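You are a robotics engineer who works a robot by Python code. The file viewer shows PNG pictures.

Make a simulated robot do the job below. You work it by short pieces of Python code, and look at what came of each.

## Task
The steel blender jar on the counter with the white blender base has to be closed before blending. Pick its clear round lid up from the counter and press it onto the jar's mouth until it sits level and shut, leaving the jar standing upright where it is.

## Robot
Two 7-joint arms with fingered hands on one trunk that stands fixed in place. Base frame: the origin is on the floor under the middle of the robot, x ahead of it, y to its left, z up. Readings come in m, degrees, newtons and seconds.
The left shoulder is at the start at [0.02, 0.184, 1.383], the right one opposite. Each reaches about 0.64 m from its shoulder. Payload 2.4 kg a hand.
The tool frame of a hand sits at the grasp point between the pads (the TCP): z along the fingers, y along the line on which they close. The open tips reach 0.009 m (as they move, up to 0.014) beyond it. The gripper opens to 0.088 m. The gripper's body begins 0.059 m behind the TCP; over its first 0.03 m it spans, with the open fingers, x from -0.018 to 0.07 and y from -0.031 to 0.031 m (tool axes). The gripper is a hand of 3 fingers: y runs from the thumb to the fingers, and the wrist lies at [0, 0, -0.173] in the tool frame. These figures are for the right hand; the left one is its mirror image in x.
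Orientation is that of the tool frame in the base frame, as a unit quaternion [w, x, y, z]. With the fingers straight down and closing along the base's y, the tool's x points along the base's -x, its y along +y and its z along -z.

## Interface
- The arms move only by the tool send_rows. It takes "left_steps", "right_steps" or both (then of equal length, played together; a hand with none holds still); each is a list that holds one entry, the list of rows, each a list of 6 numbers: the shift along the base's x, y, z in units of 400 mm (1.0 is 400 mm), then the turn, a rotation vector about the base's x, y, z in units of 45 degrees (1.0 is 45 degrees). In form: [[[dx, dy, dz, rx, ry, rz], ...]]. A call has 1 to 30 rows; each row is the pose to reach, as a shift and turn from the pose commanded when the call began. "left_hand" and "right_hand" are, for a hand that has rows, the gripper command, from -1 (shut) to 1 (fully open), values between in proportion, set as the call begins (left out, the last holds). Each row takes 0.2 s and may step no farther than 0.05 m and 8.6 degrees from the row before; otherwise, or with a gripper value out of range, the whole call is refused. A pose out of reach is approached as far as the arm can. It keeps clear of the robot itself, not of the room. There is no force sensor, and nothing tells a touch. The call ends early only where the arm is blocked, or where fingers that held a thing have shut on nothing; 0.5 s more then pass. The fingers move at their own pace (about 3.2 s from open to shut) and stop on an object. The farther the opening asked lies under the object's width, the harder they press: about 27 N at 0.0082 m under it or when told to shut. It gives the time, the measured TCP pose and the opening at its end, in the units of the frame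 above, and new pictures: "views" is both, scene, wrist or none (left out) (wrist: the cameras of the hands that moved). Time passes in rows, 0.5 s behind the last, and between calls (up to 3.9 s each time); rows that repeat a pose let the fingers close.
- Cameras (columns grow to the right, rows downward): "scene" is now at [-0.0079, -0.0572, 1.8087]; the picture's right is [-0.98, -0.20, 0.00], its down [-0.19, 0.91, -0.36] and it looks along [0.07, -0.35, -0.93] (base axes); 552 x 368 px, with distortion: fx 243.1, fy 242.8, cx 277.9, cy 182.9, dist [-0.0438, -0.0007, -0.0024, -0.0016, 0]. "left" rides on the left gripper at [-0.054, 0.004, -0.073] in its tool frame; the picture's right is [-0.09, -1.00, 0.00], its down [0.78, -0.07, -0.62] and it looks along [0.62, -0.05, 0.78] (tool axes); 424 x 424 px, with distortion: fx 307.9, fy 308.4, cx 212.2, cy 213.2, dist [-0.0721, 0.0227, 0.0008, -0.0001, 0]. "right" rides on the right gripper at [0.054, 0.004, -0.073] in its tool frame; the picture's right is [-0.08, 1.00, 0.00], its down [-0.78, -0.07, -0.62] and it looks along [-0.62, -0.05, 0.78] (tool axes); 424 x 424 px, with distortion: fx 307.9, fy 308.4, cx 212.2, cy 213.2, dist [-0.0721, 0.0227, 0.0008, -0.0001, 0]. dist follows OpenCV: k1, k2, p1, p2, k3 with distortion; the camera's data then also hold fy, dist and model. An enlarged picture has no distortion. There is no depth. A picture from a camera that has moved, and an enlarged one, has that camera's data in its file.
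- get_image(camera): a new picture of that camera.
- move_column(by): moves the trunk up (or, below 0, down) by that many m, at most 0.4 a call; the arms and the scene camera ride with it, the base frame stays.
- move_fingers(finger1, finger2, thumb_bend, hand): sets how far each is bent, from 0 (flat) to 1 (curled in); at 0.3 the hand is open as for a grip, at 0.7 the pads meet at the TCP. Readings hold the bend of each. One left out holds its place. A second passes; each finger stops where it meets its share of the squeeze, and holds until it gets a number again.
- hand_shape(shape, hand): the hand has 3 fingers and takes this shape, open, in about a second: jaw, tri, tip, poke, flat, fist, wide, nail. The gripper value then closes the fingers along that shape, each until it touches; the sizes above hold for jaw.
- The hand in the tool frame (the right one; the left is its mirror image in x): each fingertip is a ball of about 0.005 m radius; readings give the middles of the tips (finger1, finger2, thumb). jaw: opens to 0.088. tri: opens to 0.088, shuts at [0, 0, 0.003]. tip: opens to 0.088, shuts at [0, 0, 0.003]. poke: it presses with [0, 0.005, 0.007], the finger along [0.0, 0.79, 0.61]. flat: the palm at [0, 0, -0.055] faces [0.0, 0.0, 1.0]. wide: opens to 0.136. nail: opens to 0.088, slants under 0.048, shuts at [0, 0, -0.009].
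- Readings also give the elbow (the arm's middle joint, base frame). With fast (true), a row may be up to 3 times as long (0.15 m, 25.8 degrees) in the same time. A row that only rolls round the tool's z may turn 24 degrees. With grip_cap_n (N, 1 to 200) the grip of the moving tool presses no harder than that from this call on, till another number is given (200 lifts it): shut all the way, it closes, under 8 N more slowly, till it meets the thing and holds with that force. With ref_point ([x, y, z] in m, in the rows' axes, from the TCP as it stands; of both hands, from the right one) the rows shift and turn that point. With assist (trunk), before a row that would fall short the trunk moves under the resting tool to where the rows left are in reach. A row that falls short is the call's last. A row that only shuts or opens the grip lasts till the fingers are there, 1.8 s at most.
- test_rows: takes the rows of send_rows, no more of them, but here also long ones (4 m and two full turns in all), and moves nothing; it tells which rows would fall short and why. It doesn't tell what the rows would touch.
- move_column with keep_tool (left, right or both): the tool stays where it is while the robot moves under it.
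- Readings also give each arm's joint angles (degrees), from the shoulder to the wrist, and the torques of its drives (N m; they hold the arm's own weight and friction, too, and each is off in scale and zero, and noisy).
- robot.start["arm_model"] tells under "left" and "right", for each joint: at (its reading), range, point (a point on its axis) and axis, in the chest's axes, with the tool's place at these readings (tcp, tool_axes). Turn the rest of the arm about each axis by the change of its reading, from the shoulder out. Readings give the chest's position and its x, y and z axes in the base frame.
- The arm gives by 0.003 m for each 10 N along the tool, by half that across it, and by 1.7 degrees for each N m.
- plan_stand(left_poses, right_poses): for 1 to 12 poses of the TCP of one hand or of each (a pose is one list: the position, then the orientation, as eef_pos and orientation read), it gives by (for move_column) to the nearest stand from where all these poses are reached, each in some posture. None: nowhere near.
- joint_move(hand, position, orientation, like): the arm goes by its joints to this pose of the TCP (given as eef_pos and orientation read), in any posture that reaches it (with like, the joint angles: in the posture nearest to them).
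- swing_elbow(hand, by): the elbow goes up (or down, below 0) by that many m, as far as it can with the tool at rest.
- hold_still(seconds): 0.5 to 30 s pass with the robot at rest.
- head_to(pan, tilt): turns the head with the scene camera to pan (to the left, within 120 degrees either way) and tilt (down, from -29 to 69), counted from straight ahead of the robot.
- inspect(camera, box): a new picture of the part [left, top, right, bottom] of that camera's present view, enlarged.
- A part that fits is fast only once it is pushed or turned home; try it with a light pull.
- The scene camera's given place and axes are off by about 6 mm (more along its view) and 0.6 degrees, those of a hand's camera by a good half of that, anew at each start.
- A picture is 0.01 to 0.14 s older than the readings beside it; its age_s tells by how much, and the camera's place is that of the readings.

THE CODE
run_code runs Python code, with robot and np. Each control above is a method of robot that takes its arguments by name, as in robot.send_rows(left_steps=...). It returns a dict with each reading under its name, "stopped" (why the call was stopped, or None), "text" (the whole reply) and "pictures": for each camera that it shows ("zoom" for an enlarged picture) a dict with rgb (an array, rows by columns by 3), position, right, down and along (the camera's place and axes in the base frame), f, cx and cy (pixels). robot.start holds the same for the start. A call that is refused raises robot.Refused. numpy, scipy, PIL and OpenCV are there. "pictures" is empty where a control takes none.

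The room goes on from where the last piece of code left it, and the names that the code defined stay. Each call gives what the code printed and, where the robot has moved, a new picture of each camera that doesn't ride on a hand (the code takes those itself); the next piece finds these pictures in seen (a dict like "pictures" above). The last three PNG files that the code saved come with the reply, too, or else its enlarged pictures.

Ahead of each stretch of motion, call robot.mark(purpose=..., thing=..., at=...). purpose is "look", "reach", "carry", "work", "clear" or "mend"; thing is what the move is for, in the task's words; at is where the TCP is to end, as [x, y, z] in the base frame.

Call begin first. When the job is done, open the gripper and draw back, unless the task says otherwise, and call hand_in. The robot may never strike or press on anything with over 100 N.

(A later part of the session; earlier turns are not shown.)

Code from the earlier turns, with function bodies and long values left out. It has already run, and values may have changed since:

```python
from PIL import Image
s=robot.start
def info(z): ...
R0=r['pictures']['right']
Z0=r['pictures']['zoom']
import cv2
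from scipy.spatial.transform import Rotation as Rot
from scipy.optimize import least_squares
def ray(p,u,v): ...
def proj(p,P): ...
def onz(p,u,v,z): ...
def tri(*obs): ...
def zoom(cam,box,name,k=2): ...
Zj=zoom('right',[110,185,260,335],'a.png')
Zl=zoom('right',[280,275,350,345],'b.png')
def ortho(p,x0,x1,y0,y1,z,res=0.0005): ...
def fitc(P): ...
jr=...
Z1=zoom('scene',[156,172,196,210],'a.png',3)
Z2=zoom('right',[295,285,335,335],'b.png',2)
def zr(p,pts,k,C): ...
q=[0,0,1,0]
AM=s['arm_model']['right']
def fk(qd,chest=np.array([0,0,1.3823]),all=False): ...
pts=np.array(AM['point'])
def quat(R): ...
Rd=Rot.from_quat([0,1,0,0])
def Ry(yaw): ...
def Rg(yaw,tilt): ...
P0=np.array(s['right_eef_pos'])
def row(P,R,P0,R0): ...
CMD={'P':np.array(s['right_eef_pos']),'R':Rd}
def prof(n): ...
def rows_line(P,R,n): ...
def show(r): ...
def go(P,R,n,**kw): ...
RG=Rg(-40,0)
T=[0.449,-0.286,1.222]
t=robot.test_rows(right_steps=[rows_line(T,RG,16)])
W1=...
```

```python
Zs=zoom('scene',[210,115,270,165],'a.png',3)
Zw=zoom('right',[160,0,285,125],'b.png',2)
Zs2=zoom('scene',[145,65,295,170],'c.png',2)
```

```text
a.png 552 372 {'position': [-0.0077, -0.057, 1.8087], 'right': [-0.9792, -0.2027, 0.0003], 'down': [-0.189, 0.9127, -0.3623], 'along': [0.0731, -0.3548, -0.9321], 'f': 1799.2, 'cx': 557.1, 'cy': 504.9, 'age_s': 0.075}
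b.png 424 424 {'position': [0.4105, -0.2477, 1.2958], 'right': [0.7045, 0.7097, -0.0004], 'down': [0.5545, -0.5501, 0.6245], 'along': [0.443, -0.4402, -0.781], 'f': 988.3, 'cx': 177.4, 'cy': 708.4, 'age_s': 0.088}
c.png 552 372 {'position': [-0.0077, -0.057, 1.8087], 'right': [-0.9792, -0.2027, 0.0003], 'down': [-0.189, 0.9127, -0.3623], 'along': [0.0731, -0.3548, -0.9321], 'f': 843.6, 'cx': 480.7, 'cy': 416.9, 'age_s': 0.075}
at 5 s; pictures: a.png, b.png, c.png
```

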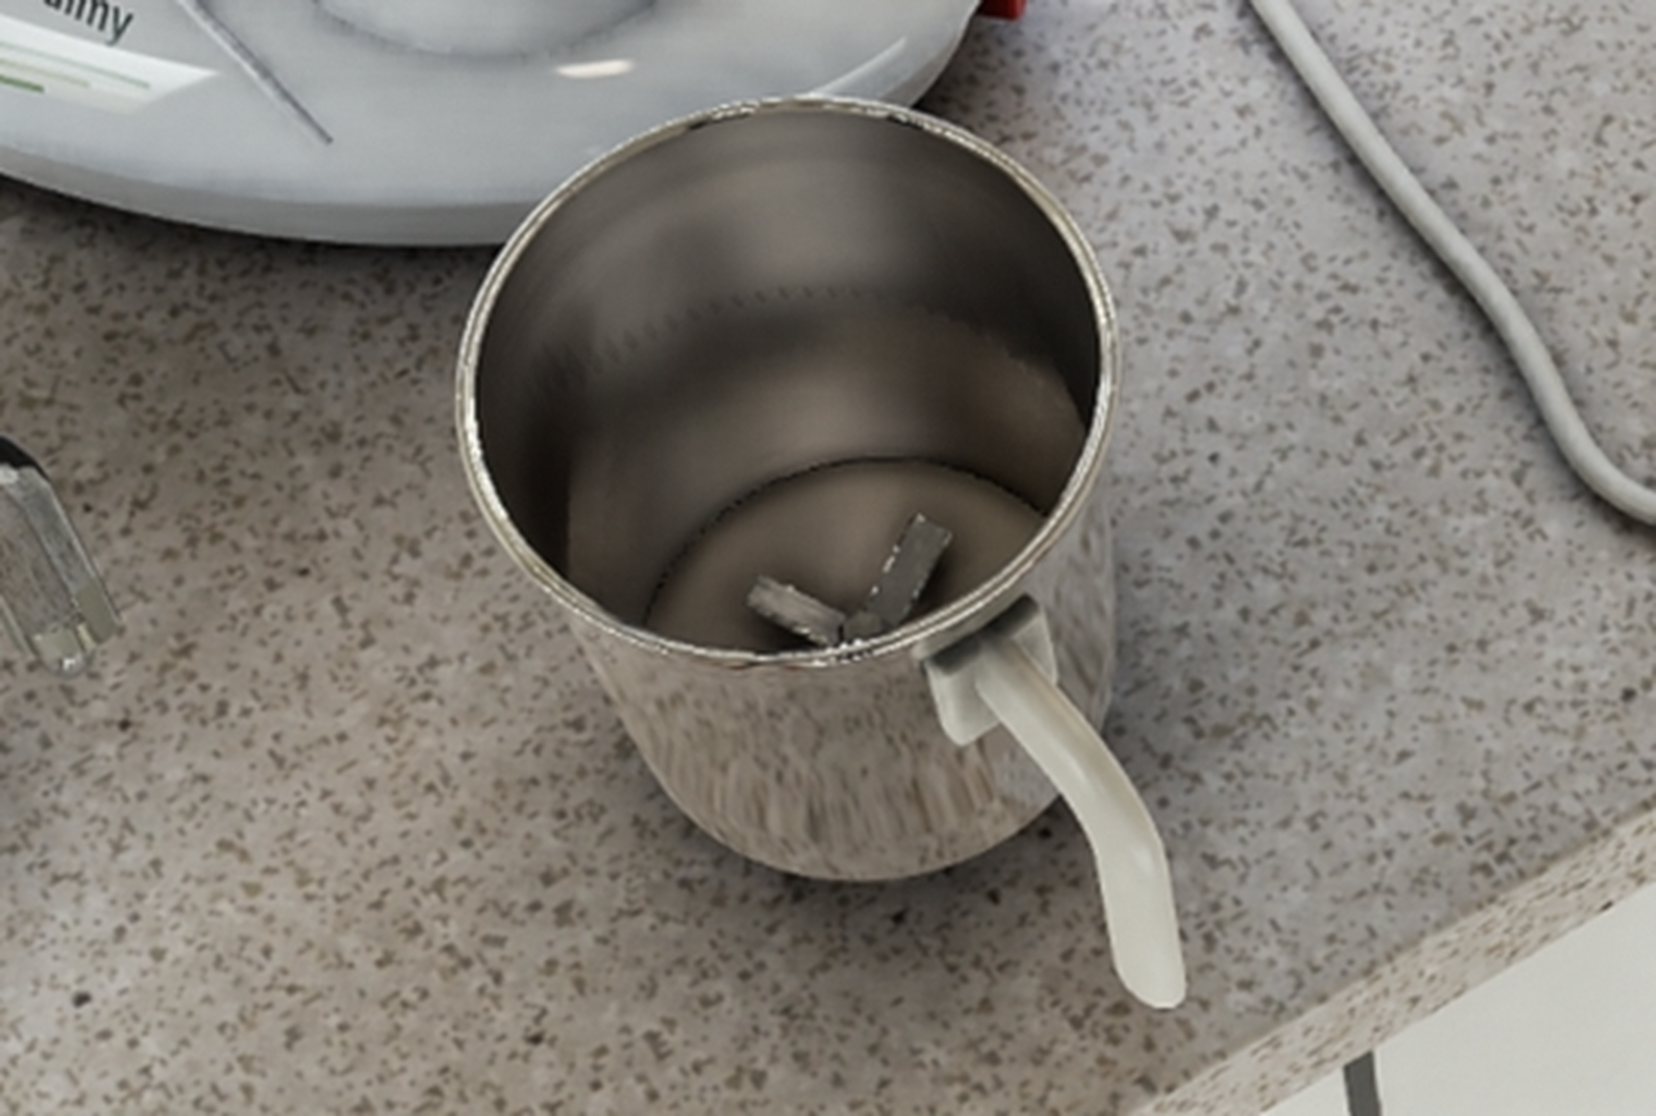

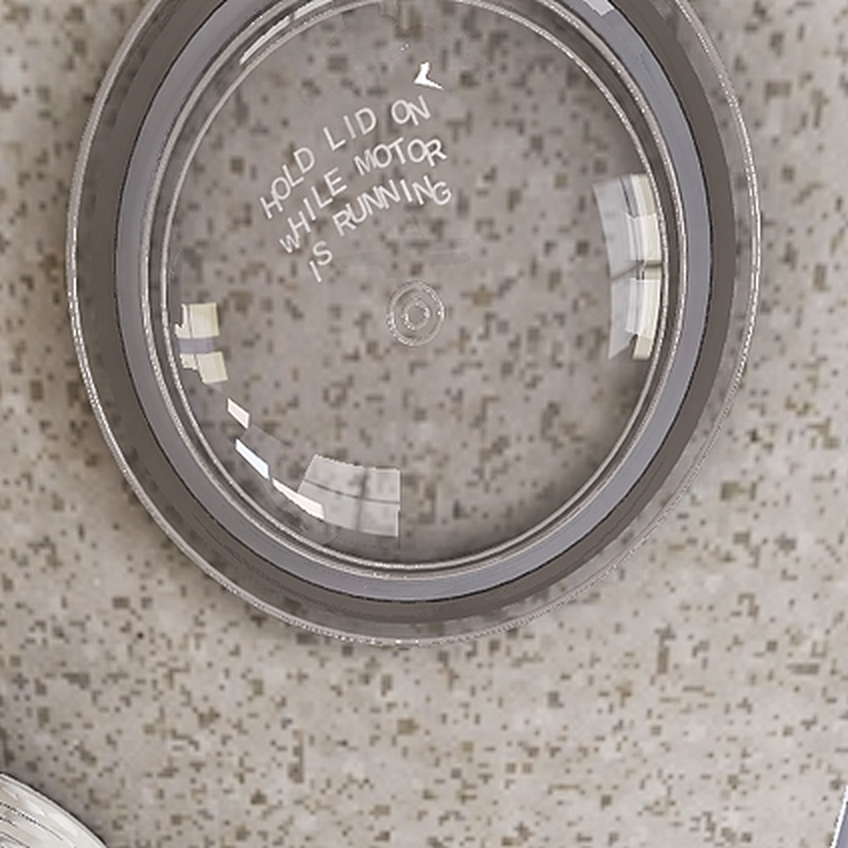

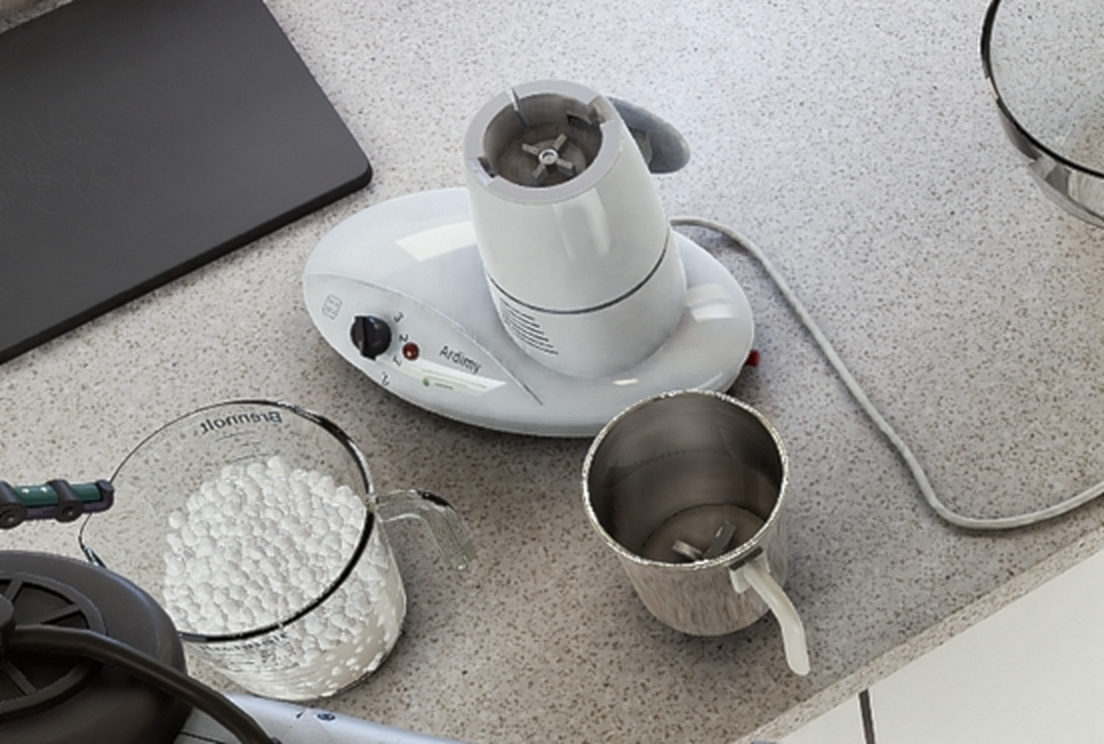

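```python
jrs=[(800,95),(900,105),(1000,148),(1075,220),(1118,330),(1105,450),(1050,550),(960,622),(850,662),(750,668),(640,648),(540,592),(475,500),(456,400),(480,290),(545,200),(640,135),(720,105)]
for z in (1.01,1.02,1.03,1.04): print(z,fitc([onz(Zs,u/3,v/3,z) for u,v in jrs]),fitc([onz(Zj,u/2,v/2,z) for u,v in jr]))
lw=[(130,0),(85,120),(68,250),(85,400),(150,525),(270,615),(400,647),(530,625),(650,545),(730,420),(762,260),(748,130),(700,10)]
for z in (0.905,0.915,0.925): print(z,fitc([onz(Zw,u/2,v/2,z) for u,v in lw]))
print('apex',tri((Zw,415/2,314/2),(Z1,740/3,480/3)))
jug1=[(260,400),(330,425),(370,490),(360,560),(300,615),(220,640),(130,450),(190,413)]
jug2=[(230,263),(310,285),(365,335),(150,290),(120,360),(145,430),(200,470),(270,487)]
for z in (1.0,1.02,1.04,1.06): print('jug',z,fitc([onz(Zs2,u/2,v/2,z) for u,v in jug1]),fitc([onz(W1,u/2,v/2,z) for u,v in jug2]))
# counter height by texture between two hand-camera views
def hp(im):
    g=cv2.cvtColor(im,cv2.COLOR_RGB2GRAY).astype(np.float32);return cv2.GaussianBlur(g,(0,0),1.2)-cv2.GaussianBlur(g,(0,0),8)
def shift(p1,p2,box,z,m=0.015,res=0.0005):
    x0,x1,y0,y1=box
    a=hp(ortho(p1,x0,x1,y0,y1,z,res));b=hp(ortho(p2,x0-m,x1+m,y0-m,y1+m,z,res))
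    c=cv2.matchTemplate(b,a,cv2.TM_CCOEFF_NORMED);_,mx,_,l=cv2.minMaxLoc(c)
    return round(mx,2),round(l[0]*res-m,4),round(-(l[1]*res-m),4)
Zw2=zoom('right',[70,0,190,120],'b.png',2)
for z in (0.9,0.905,0.91): print(z,shift(Zl,Zw2,(0.37,0.42,-0.375,-0.345),z),shift(Z0,Zw2,(0.37,0.42,-0.375,-0.345),z))
```

```text
1.01 (array([ 0.24713071, -0.53686855]), np.float64(0.057884187833097615), np.float64(0.0007313463364925291)) (array([ 0.26239014, -0.52902156]), np.float64(0.059554939665351865), np.float64(0.001703025669310354))
1.02 (array([ 0.24394014, -0.53086043]), np.float64(0.05715945779887391), np.float64(0.0007221896276309175)) (array([ 0.24850012, -0.52577365]), np.float64(0.05669447186202609), np.float64(0.0016212280867357667))
1.03 (array([ 0.24074957, -0.52485231]), np.float64(0.056434727764659645), np.float64(0.0007130329187774939)) (array([ 0.23461011, -0.52252573]), np.float64(0.05383400405869271), np.float64(0.0015394305041531442))
1.04 (array([ 0.237559  , -0.51884419]), np.float64(0.055709997730438755), np.float64(0.0007038762099179155)) (array([ 0.22072009, -0.51927782]), np.float64(0.050973536255358595), np.float64(0.0014576329215714653))
0.905 (array([ 0.4614238 , -0.28430658]), np.float64(0.06076232159167733), np.float64(0.0012698766350726226))
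0.915 (array([ 0.46012074, -0.28336987]), np.float64(0.05920750271778468), np.float64(0.0012373823506555345))
0.925 (array([ 0.45881767, -0.28243316]), np.float64(0.057652683843892945), np.float64(0.0012048880662365313))
apex (array([ 0.46156643, -0.28737741,  0.91720502]), [np.float64(0.00242427166911863), np.float64(0.002424271669118622)])
jug 1.0 (array([ 0.49007414, -0.4670932 ]), np.float64(0.07726782704816197), np.float64(0.0020646631585544833)) (array([ 0.48777315, -0.46717358]), np.float64(0.07891145877587112), np.float64(0.00173681626202421))
jug 1.02 (array([ 0.47776366, -0.45695117]), np.float64(0.07535691256694005), np.float64(0.0020136018710927572)) (array([ 0.48254846, -0.45233426]), np.float64(0.07357599841238857), np.float64(0.0016193844660775114))
jug 1.04 (array([ 0.46545319, -0.44680913]), np.float64(0.07344599808571996), np.float64(0.001962540583628977)) (array([ 0.47732377, -0.43749493]), np.float64(0.06824053804890848), np.float64(0.0015019526701330471))
jug 1.06 (array([ 0.45314271, -0.4366671 ]), np.float64(0.07153508360449755), np.float64(0.0019114792961687221)) (array([ 0.47209908, -0.42265561]), np.float64(0.06290507768542905), np.float64(0.0013845208741885065))
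b.png 424 424 {'position': [0.4105, -0.2477, 1.2958], 'right': [0.7045, 0.7097, -0.0004], 'down': [0.5545, -0.5501, 0.6245], 'along': [0.443, -0.4402, -0.781], 'f': 1013.8, 'cx': 493.2, 'cy': 732.6, 'age_s': 0.088}
0.9 (0.98, 0.0015, 0.0005) (0.96, 0.0055, 0.004)
0.905 (0.96, 0.008, 0.0035) (0.96, 0.008, 0.0035)
0.91 (0.98, 0.015, 0.0065) (0.92, 0.01, 0.003)
at 5 s; pictures: b.png
```

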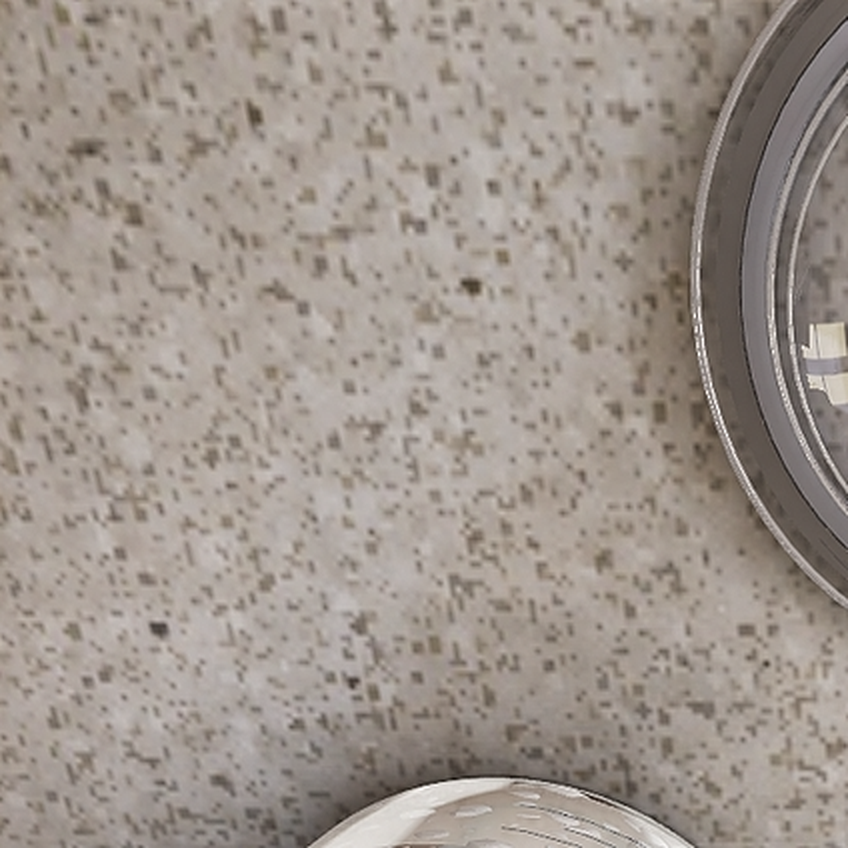

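```python
# more standing pictures for calibration (no motion)
VW1=[robot.inspect(camera='right',box=b)['pictures']['zoom'] for b in ([0,0,140,140],[280,0,420,140],[180,130,320,270],[250,200,390,340])]
VS1=[robot.inspect(camera='scene',box=b)['pictures']['zoom'] for b in ([190,125,260,172],[245,90,315,137],[200,35,270,82],[315,65,385,112],[100,195,170,242])]
robot.mark(purpose='reach',thing='clear round lid',at=[0.459,-0.284,0.905])
r=robot.move_column(by=-0.26);show(r);print(r['left_eef_pos'])
CMD['P']=CMD['P']+np.array([0,0,-0.26])
W2=robot.get_image(camera='right')['pictures']['right'];print(info(W2))
Image.fromarray(W2['rgb']).resize((1272,1272),Image.LANCZOS).save('a.png')
```

```text
stopped None
clock 8.2
right_eef_pos [0.4475, -0.2875, 0.9633]
right_orientation [0.002, 0.341, 0.94, 0.0]
right_opening 0.1358
right_bend [0.0, 0.0, 0.0]
right_fingertips [[0.0088, 0.0736, -0.0127], [-0.0085, 0.0728, -0.0132], [-0.0001, -0.0732, -0.0153]]
right_joint angles [102.2, -8.2, -64.3, 49.9, -114.9, 80.0, 93.1]
right_joint torques [7.7, -0.17, -1.7, -0.67, 0.06, -0.07, 0.03]
right_elbow [0.2583, -0.1733, 1.1636]
chest position [0.0007, -0.0001, 1.1233]
[0.2771, -0.005, 0.9038]
{'position': [0.4103, -0.2488, 1.0359], 'right': [0.703, 0.7112, 0.0004], 'down': [0.5557, -0.5496, 0.6237], 'along': [0.4438, -0.4383, -0.7817], 'f': 307.9, 'cx': 212.2, 'cy': 213.2, 'fy': 308.4, 'dist': [-0.0721, 0.0227, 0.0008, -0.0001, 0.0], 'model': 'radial', 'age_s': 0.094}
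at 8 s; pictures: scene, a.png
```

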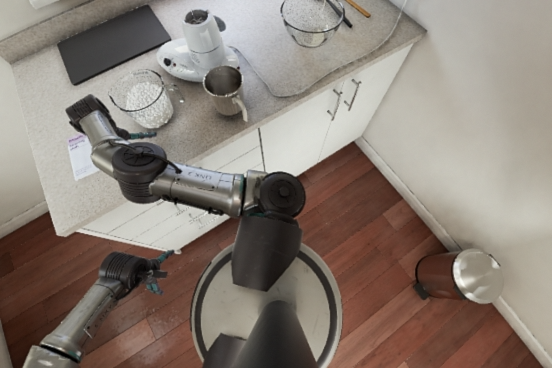

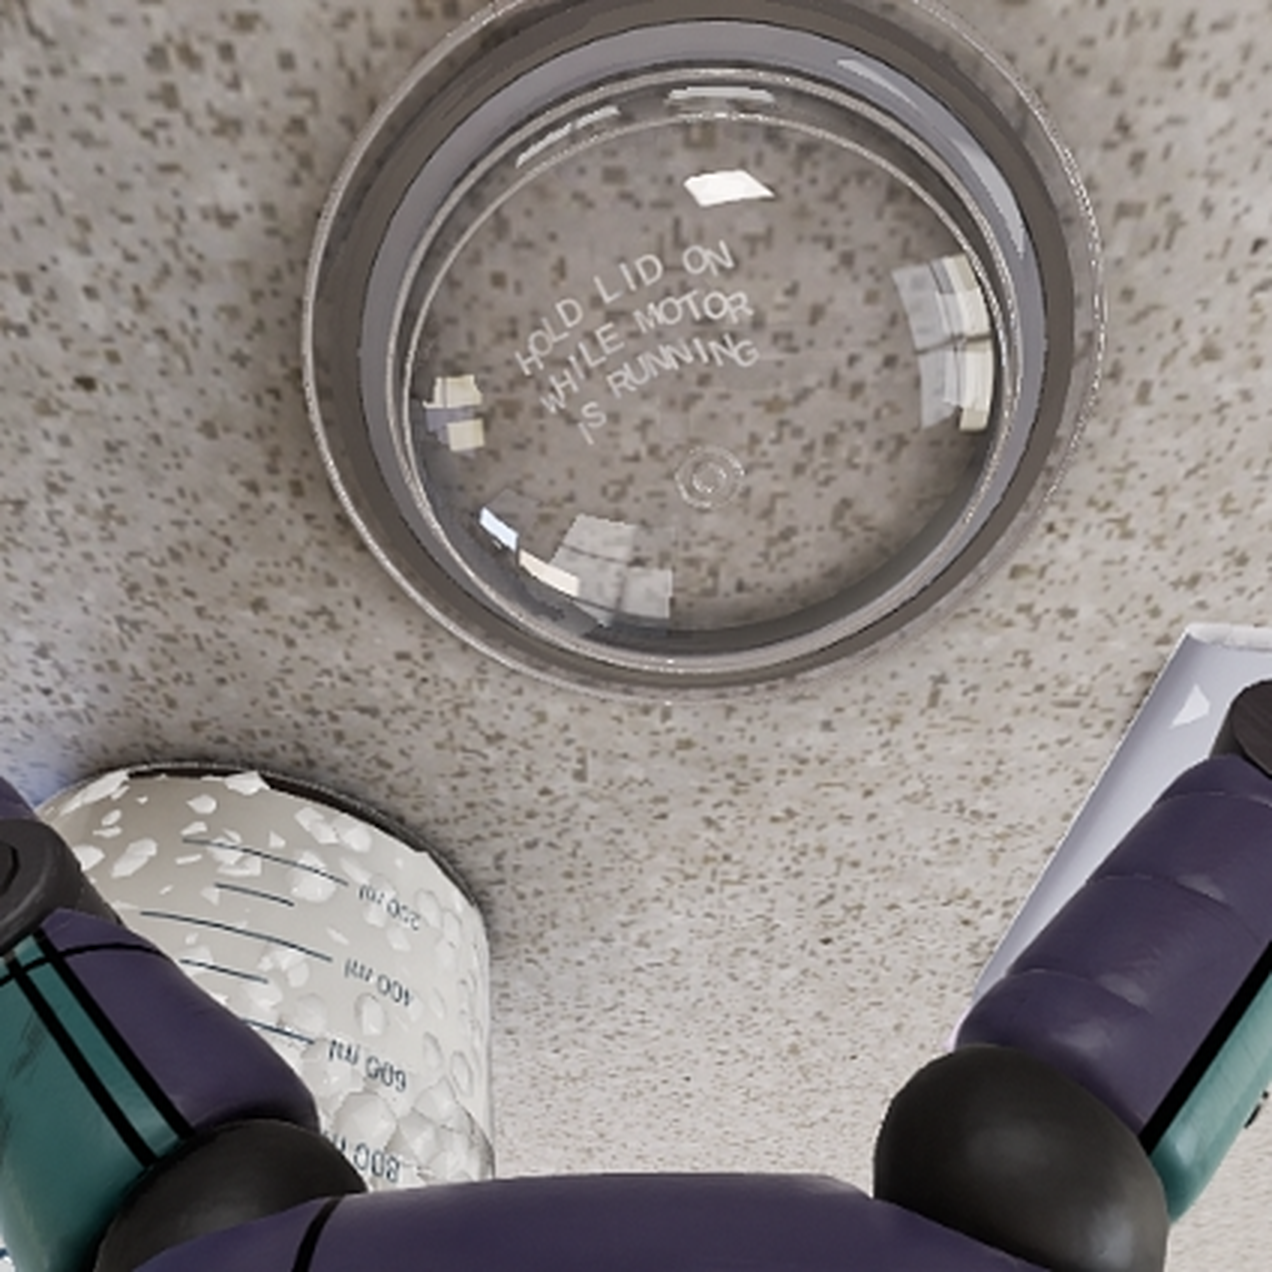

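```python
VS2=[robot.inspect(camera='scene',box=b)['pictures']['zoom'] for b in ([165,95,235,142],[240,55,310,102],[130,120,200,167],[45,165,115,212],[330,15,400,62])]
ZJ2=zoom('scene',[185,58,275,125],'a.png',3)
VW2=[robot.inspect(camera='right',box=b)['pictures']['zoom'] for b in ([0,0,212,212],[212,0,424,212],[150,200,362,412])]
groups={'w0':[R0,Zj,Zl],'w1':VW1+[Zw,Zw2],'w2':VW2,'s1':[Zs,Z0]+VS1,'s2':VS2+[ZJ2]}
def inside(p,P,m=4):
    if ((np.atleast_2d(P)-p['position'])@p['along']).min()<0.03: return False
    Q=np.atleast_2d(P)-p['position']
    if (np.linalg.norm(Q,axis=1)/(Q@p['along'])).max()>1.8: return False
    uv=proj(p,P);h,w=p['rgb'].shape[:2];return (uv>m).all() and (uv[:,0]<w-m).all() and (uv[:,1]<h-m).all()
def matches(groups,z=0.9,half=0.011,m=0.014,res=0.0005):
    out=[];names=list(groups)
    for x in np.arange(-0.1,0.7,0.022):
      for y in np.arange(-0.8,-0.1,0.022):
        if (x-0.601)*-0.711+(y+0.032)*0.703>-0.02: continue
        cs=np.array([[x+a*half,y+b*half,z] for a in(-1,1) for b in(-1,1)])
        vis={}
        for n in names:
            c=[p for p in groups[n] if inside(p,cs)]
            if c:
                p=max(c,key=lambda p:p['f']);H=half+m
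                vis[n]=(p,hp(ortho(p,x-H,x+H-1e-6,y-H+1e-6,y+H,z,res)))
        ks=list(vis);k=int(round(m/res))
        for i in range(len(ks)):
          for j in range(i+1,len(ks)):
            p1,a=vis[ks[i]];p2,b=vis[ks[j]]
            c=cv2.matchTemplate(b,a[k:-k,k:-k],cv2.TM_CCOEFF_NORMED);_,mx,_,l=cv2.minMaxLoc(c)
            if mx<0.8 or min(l)<1 or l[0]>=c.shape[1]-1 or l[1]>=c.shape[0]-1: continue
            c2=c.copy();c2[max(0,l[1]-5):l[1]+6,max(0,l[0]-5):l[0]+6]=0
            if c2.max()>0.55: continue
            sx=0.5*(c[l[1],l[0]-1]-c[l[1],l[0]+1])/(c[l[1],l[0]-1]-2*mx+c[l[1],l[0]+1]);sy=0.5*(c[l[1]-1,l[0]]-c[l[1]+1,l[0]])/(c[l[1]-1,l[0]]-2*mx+c[l[1]+1,l[0]])
            P1=np.array([x,y,z]);P2=P1+[(l[0]+sx-k)*res,-(l[1]+sy-k)*res,0]
            out.append((ks[i],p1,P1,ks[j],p2,P2))
    return out
M=matches(groups)
from collections import Counter
print(Counter((m[0],m[3]) for m in M))
def axes(p): return np.stack([p['right'],p['down'],p['along']],1)
def bundle(M,names):
    def cam(x,n,p):
        e=x[1:7] if n[0]=='w' else x[7:13];i=13+6*names.index(n);g=x[i:i+6];A=axes(p)
        return p['position']+A@e[:3]+g[:3],Rot.from_rotvec(A@e[3:]+g[3:]).as_matrix()
    D1=np.array([m[2]-m[1]['position'] for m in M]);D2=np.array([m[5]-m[4]['position'] for m in M])
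    I1=np.array([names.index(m[0]) for m in M]);I2=np.array([names.index(m[3]) for m in M])
    O1=np.array([m[1]['position'] for m in M]);O2=np.array([m[4]['position'] for m in M])
    def res(x):
        cs=[cam(x,n,groups[n][0]) for n in names]
        dO=np.array([c[0]-groups[n][0]['position'] for c,n in zip(cs,names)]);Rs=np.array([c[1] for c in cs])
        def hit(O,D,I):
            o=O+dO[I];d=np.einsum('nij,nj->ni',Rs[I],D);return (o+d*((x[0]-o[:,2])/d[:,2])[:,None])[:,:2]
        r=(hit(O1,D1,I1)-hit(O2,D2,I2)).ravel()/0.0004
        r=np.sign(r)*np.sqrt(2*(np.sqrt(1+r*r)-1))
        sg=np.r_[[0.003]*3,[0.006]*3,[0.006]*3,[0.01]*3,np.tile([0.0005]*3+[0.0015]*3,len(names))]
        return np.r_[r,x[1:]/sg]
    x0=np.zeros(13+6*len(names));x0[0]=0.9
    o=least_squares(res,x0,x_scale=0.001)
    sd=np.sqrt(np.diag(np.linalg.inv(o.jac.T@o.jac)))
    print('z',o.x[0],sd[0],'rms',np.std(o.fun[:2*len(M)])*0.4,'mm')
    print('wrist',o.x[1:4]*1000,np.degrees(o.x[4:7]),sd[1:4]*1000);print('scene',o.x[7:10]*1000,np.degrees(o.x[10:13]))
    print(np.round(o.x[13:].reshape(-1,6)*1000,2))
    def fix(p,n):
        O,R=cam(o.x,n,p);q=dict(p);q['position']=O
        for k in('right','down','along'): q[k]=R@p[k]
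        return q
    return o.x,fix
np.set_printoptions(precision=4,suppress=True)
X,fix=bundle(M,list(groups))
```

```text
a.png 552 372 {'position': [-0.0078, -0.0569, 1.5489], 'right': [-0.9792, -0.2027, 0.0003], 'down': [-0.189, 0.9127, -0.3623], 'along': [0.0731, -0.3548, -0.9321], 'f': 1317.7, 'cx': 538.7, 'cy': 686.5, 'age_s': 0.081}
Counter({('s1', 's2'): 148, ('w1', 's2'): 64, ('w0', 's2'): 62, ('w1', 's1'): 61, ('w0', 's1'): 55, ('w1', 'w2'): 38, ('w0', 'w1'): 28, ('w0', 'w2'): 10, ('w2', 's1'): 10, ('w2', 's2'): 1})
z 0.8984047603391724 0.0027834029378012294 rms 0.1502186284105416 mm
wrist [ 0.4552  0.4497 -0.607 ] [ 0.127  -0.1179  0.0095] [1.8422 2.1898 2.3397]
scene [ 1.6555 -1.5726  3.7846] [-0.3383 -0.4037  0.2229]
[[ 0.02  0.01  0.04  0.99  0.97  0.56]
 [ 0.05 -0.19 -0.09  0.    1.17  0.35]
 [-0.06  0.21  0.07 -1.35 -1.11 -1.  ]
 [ 0.07 -0.06  0.02  0.27  0.03  0.12]
 [-0.08  0.04 -0.04 -0.11 -0.18 -0.15]]
at 8 s; pictures: a.png
```

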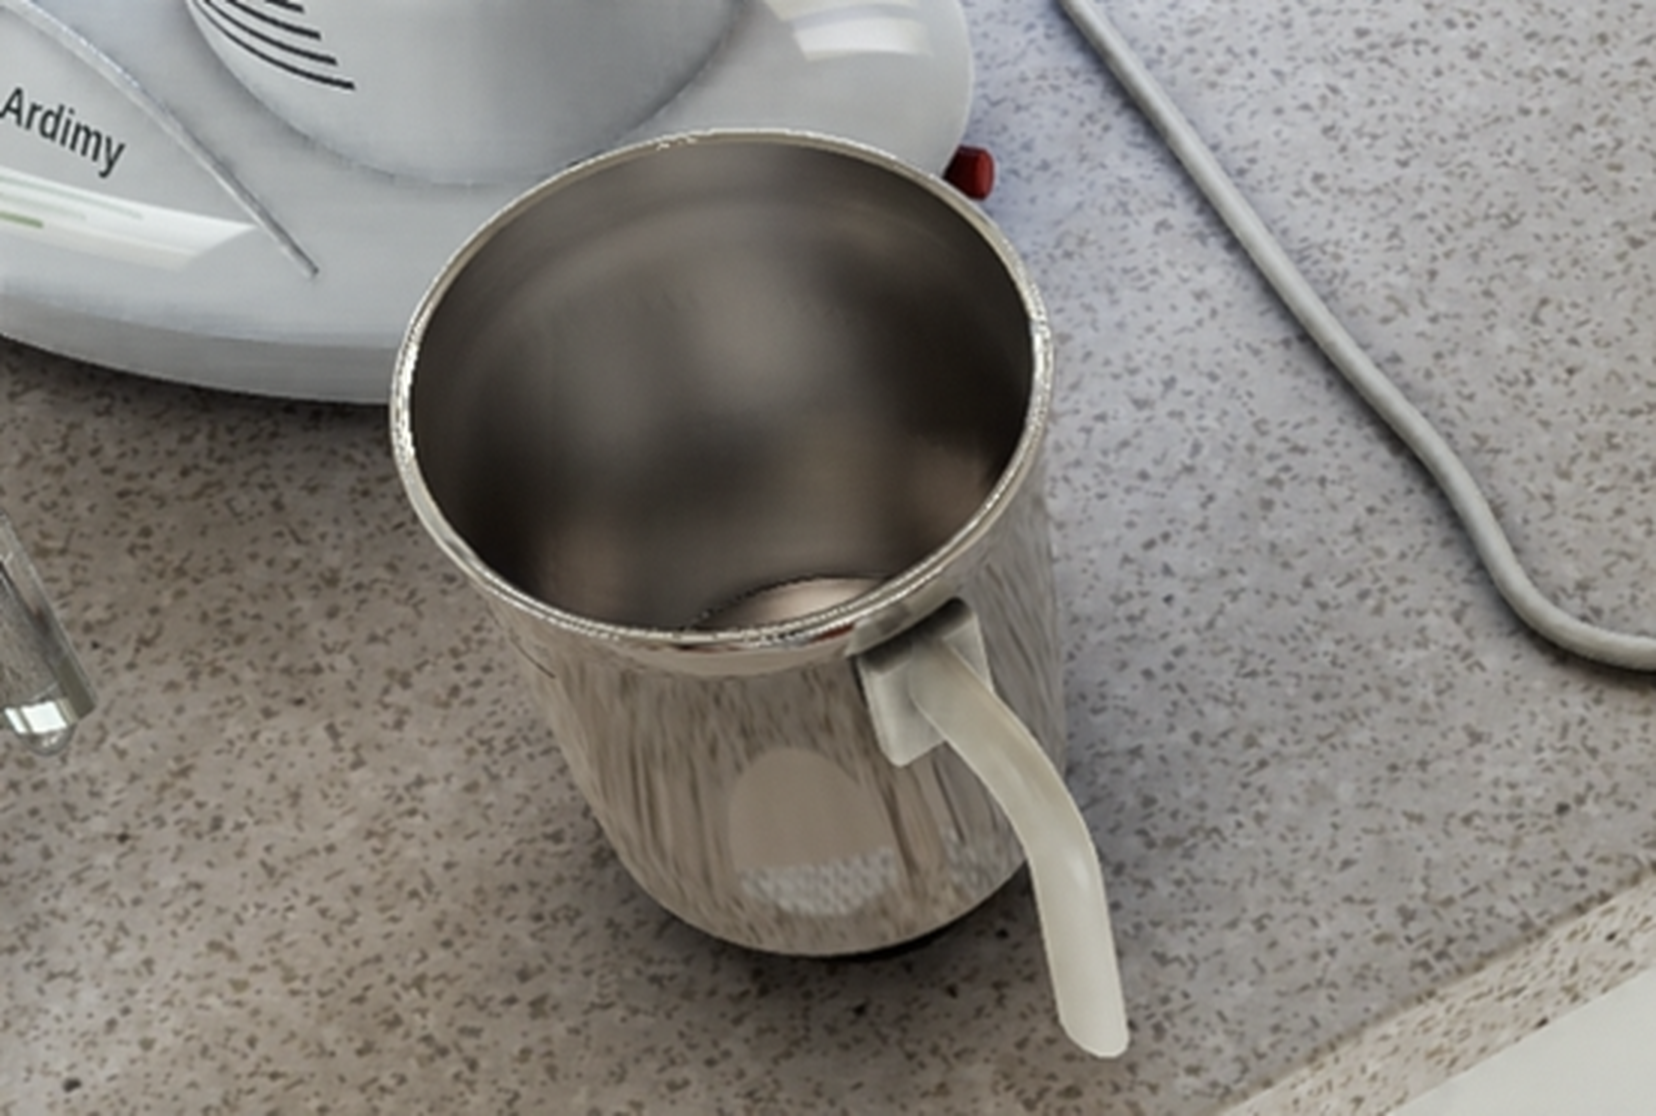

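```python
def circ(obs,x0,fixc=None):
    def res(x):
        c=x[:2] if fixc is None else fixc
        return np.array([np.linalg.norm(onz(p,u/k-0.5+0.5/k,v/k-0.5+0.5/k,x[2])[:2]-c)-x[3] for p,pts,k in obs for u,v in pts])
    o=least_squares(res,x0);return o.x,round(float(np.std(o.fun)),5)
fW2=fix(W2,'w2');fZw=fix(Zw,'w1');fZ1=fix(Z1,'s1');fZ2=fix(Z2,'w0');fZs=fix(Zs,'s1');fZj=fix(Zj,'w0');fZJ2=fix(ZJ2,'s2')
w2rim=[(490,0),(390,100),(325,210),(302,340),(325,470),(400,585),(520,668),(670,702),(820,685),(950,615),(1050,500),(1105,350),(1095,220),(1040,100),(940,0)]
z1rim=[(880,121),(1050,160),(1180,270),(1247,440),(1215,630),(900,925),(720,955),(560,915),(420,790),(362,620),(385,440),(500,270),(680,160)]
print('rim',circ([(fW2,w2rim,3),(fZw,lw,2),(fZ1,z1rim,3),(fZ2,[(660,160),(540,195),(400,262),(290,350),(220,450),(200,530),(235,640),(330,722)],2)],[0.46,-0.284,0.91,0.059]))
A,e=tri((fZw,415/2,314/2),(fZ1,740/3,480/3),(fW2,709/3,477/3));print('apex',A,e)
print('ring1',circ([(fZ1,[(850,203),(1000,245),(1100,350),(1135,480),(1100,630),(1000,760),(870,835),(740,853),(600,815),(490,715),(447,600)],3),(fZ2,[(600,280),(500,325),(400,400),(345,480),(333,550),(360,630)],2),(fW2,[(720,73),(560,115),(440,220),(392,370),(860,108),(975,220),(1013,360)],3)],[0.46,-0.284,0.91,0.045]))
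print('ring2',circ([(fZ1,[(820,210),(950,245),(1050,330),(1090,450),(1060,600),(970,720),(850,790),(720,810),(600,785),(500,700),(457,580),(490,430),(600,295)],3),(fZ2,[(555,395),(480,440),(420,500),(385,580),(390,650),(430,705)],2),(fW2,[(720,114),(570,150),(455,255),(408,400),(850,142),(965,245),(1003,380)],3)],[0.46,-0.284,0.91,0.045]))
print('bottom',circ([(fZ2,[(700,118),(550,160),(400,232),(280,330),(210,420),(190,500)],2)],[0.46,-0.284,0.91,0.058],A[:2]))
j2=[(740,128),(850,140),(950,185),(1020,255),(1053,350),(1035,455),(970,550),(870,615),(770,642),(680,646),(570,628),(470,575),(405,490),(390,410),(415,310),(480,220),(570,163),(660,135)]
JC=circ([(fZs,jrs,3),(fZj,jr,2),(fZJ2,j2,3)],[0.245,-0.528,1.02,0.057]);print('jar',JC)
j2i=[(760,142),(880,165),(980,235),(1030,350),(1010,460),(940,550),(840,605),(690,630),(570,612),(475,555),(413,430),(432,320),(510,220),(620,160)]
print('jar inner',circ([(fZJ2,j2i,3),(fZj,[(85,630),(130,535),(230,487),(330,475),(450,487),(560,535),(635,625),(620,725),(500,795),(350,805),(200,770),(105,690)],2)],[0.245,-0.528,1.02,0.054]))
# fingertips projected in the start hand picture
im=cv2.resize(R0['rgb'],None,fx=3,fy=3,interpolation=cv2.INTER_CUBIC)
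fR0=fix(R0,'w0')
for t in s['right_fingertips']:
    P=np.array(s['right_eef_pos'])+Rd.apply(t)
    dirs=Rot.random(600,random_state=1).apply([0,0,0.005])
    uv=(proj(fR0,P+dirs)*3+1).astype(np.int32);cv2.polylines(im,[cv2.convexHull(uv)],True,(255,255,0),1)
Image.fromarray(im).save('a.png')
Zq=zoom('right',[90,60,190,240],'b.png',3)
```

```text
rim (array([ 0.4598, -0.2839,  0.9067,  0.0598]), 0.00066)
apex [ 0.4604 -0.2841  0.9251] [np.float64(1.3548842512605234e-05), np.float64(0.00011217092416865753), np.float64(0.0001100514904477885)]
ring1 (array([ 0.4599, -0.2839,  0.9086,  0.046 ]), 0.00041)
ring2 (array([ 0.4596, -0.2838,  0.9158,  0.0423]), 0.00042)
bottom (array([  0.46  , -11.9446,   0.9027,   0.0589]), 0.00035)
jar (array([ 0.2463, -0.5252,  1.0208,  0.0566]), 0.00055)
jar inner (array([ 0.2468, -0.5257,  1.0202,  0.053 ]), 0.00056)
b.png 424 424 {'position': [0.4103, -0.2488, 1.0359], 'right': [0.703, 0.7112, 0.0004], 'down': [0.5557, -0.5496, 0.6237], 'along': [0.4438, -0.4383, -0.7817], 'f': 708.1, 'cx': 381.9, 'cy': 361.8, 'age_s': 0.094}
at 8 s; pictures: a.png, b.png
```

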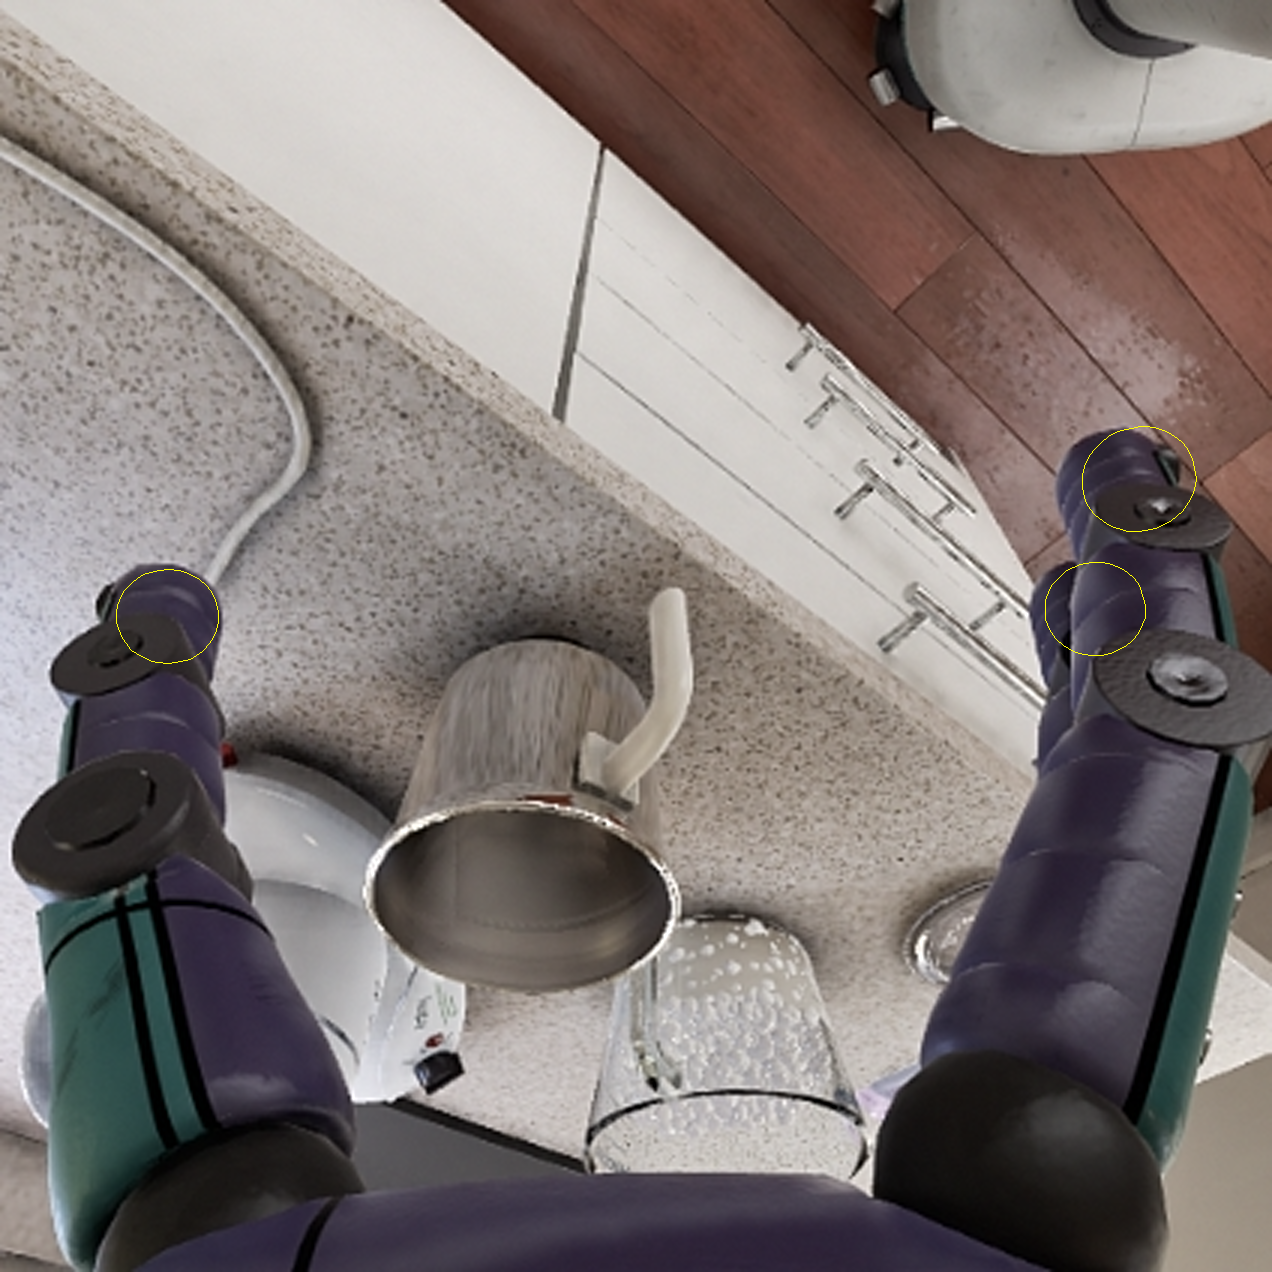

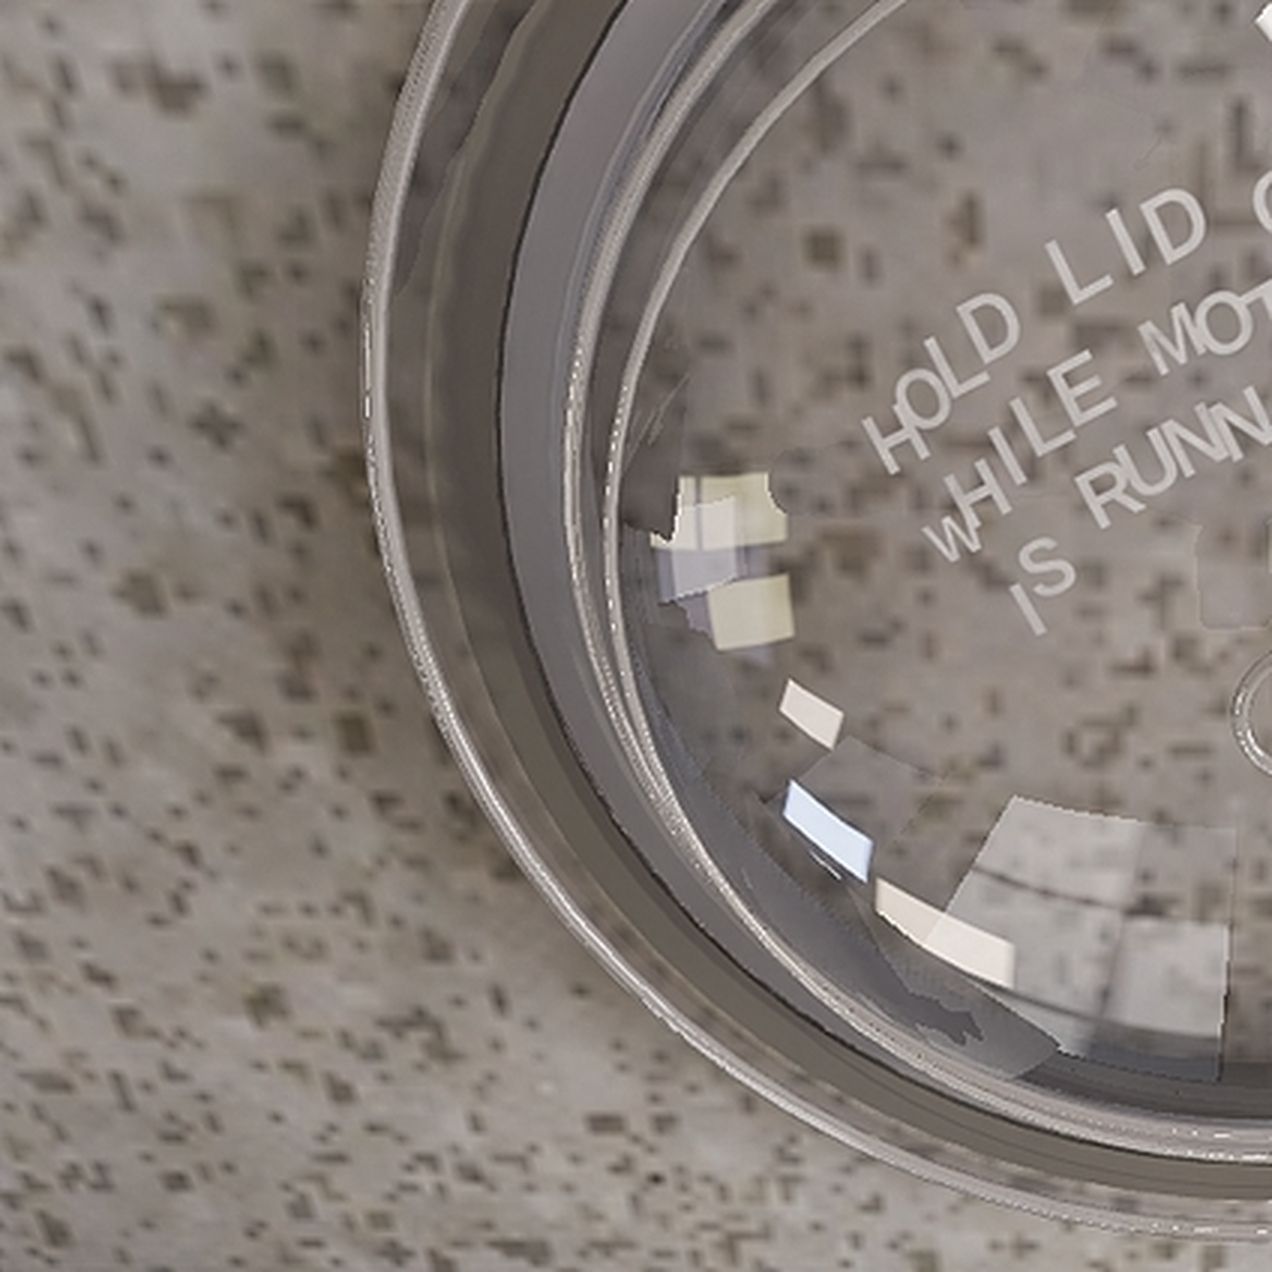

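```python
CMD['P']=np.array([0.448,-0.2872,0.963])
T=[0.4603,-0.2835,0.9005]
t=robot.test_rows(right_steps=[rows_line(T,RG,7)]);print(t['text'])
if 'every row is in reach' in t['text']:
    robot.mark(purpose='reach',thing='clear round lid',at=T)
    r=go(T,RG,7,views='wrist');W3=r['pictures']['right'];r3=r
    Image.fromarray(W3['rgb']).resize((1272,1272),Image.LANCZOS).save('a.png')
    Zq=zoom('scene',[60,90,190,190],'b.png',2)
    L1=robot.get_image(camera='left')['pictures']['left']
```

```text
every row is in reach
right fingertips at the last pose, as now bent (base frame): [[0.501, -0.222, 0.913], [0.513, -0.232, 0.913], [0.413, -0.339, 0.916]]
stopped None
clock 10.1
right_eef_pos [0.4607, -0.2843, 0.9008]
right_orientation [0.001, 0.343, 0.939, -0.001]
right_opening 0.1358
right_bend [0.0, 0.0, 0.0]
right_fingertips [[0.0088, 0.0736, -0.0127], [-0.0085, 0.0728, -0.0132], [-0.0001, -0.0732, -0.0153]]
right_joint angles [91.7, -3.2, -63.2, 37.0, -112.9, 75.4, 99.5]
right_joint torques [8.92, -0.39, -1.33, -0.55, 0.09, -0.06, 0.0]
right_elbow [0.2597, -0.1944, 1.1185]
chest position [0.0006, -0.0001, 1.1233]
b.png 552 372 {'position': [-0.0078, -0.0569, 1.5489], 'right': [-0.9792, -0.2027, 0.0003], 'down': [-0.189, 0.9127, -0.3623], 'along': [0.0732, -0.3548, -0.9321], 'f': 868.8, 'cx': 838.7, 'cy': 344.1, 'age_s': 0.082}
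at 10 s; pictures: scene, a.png, b.png
```

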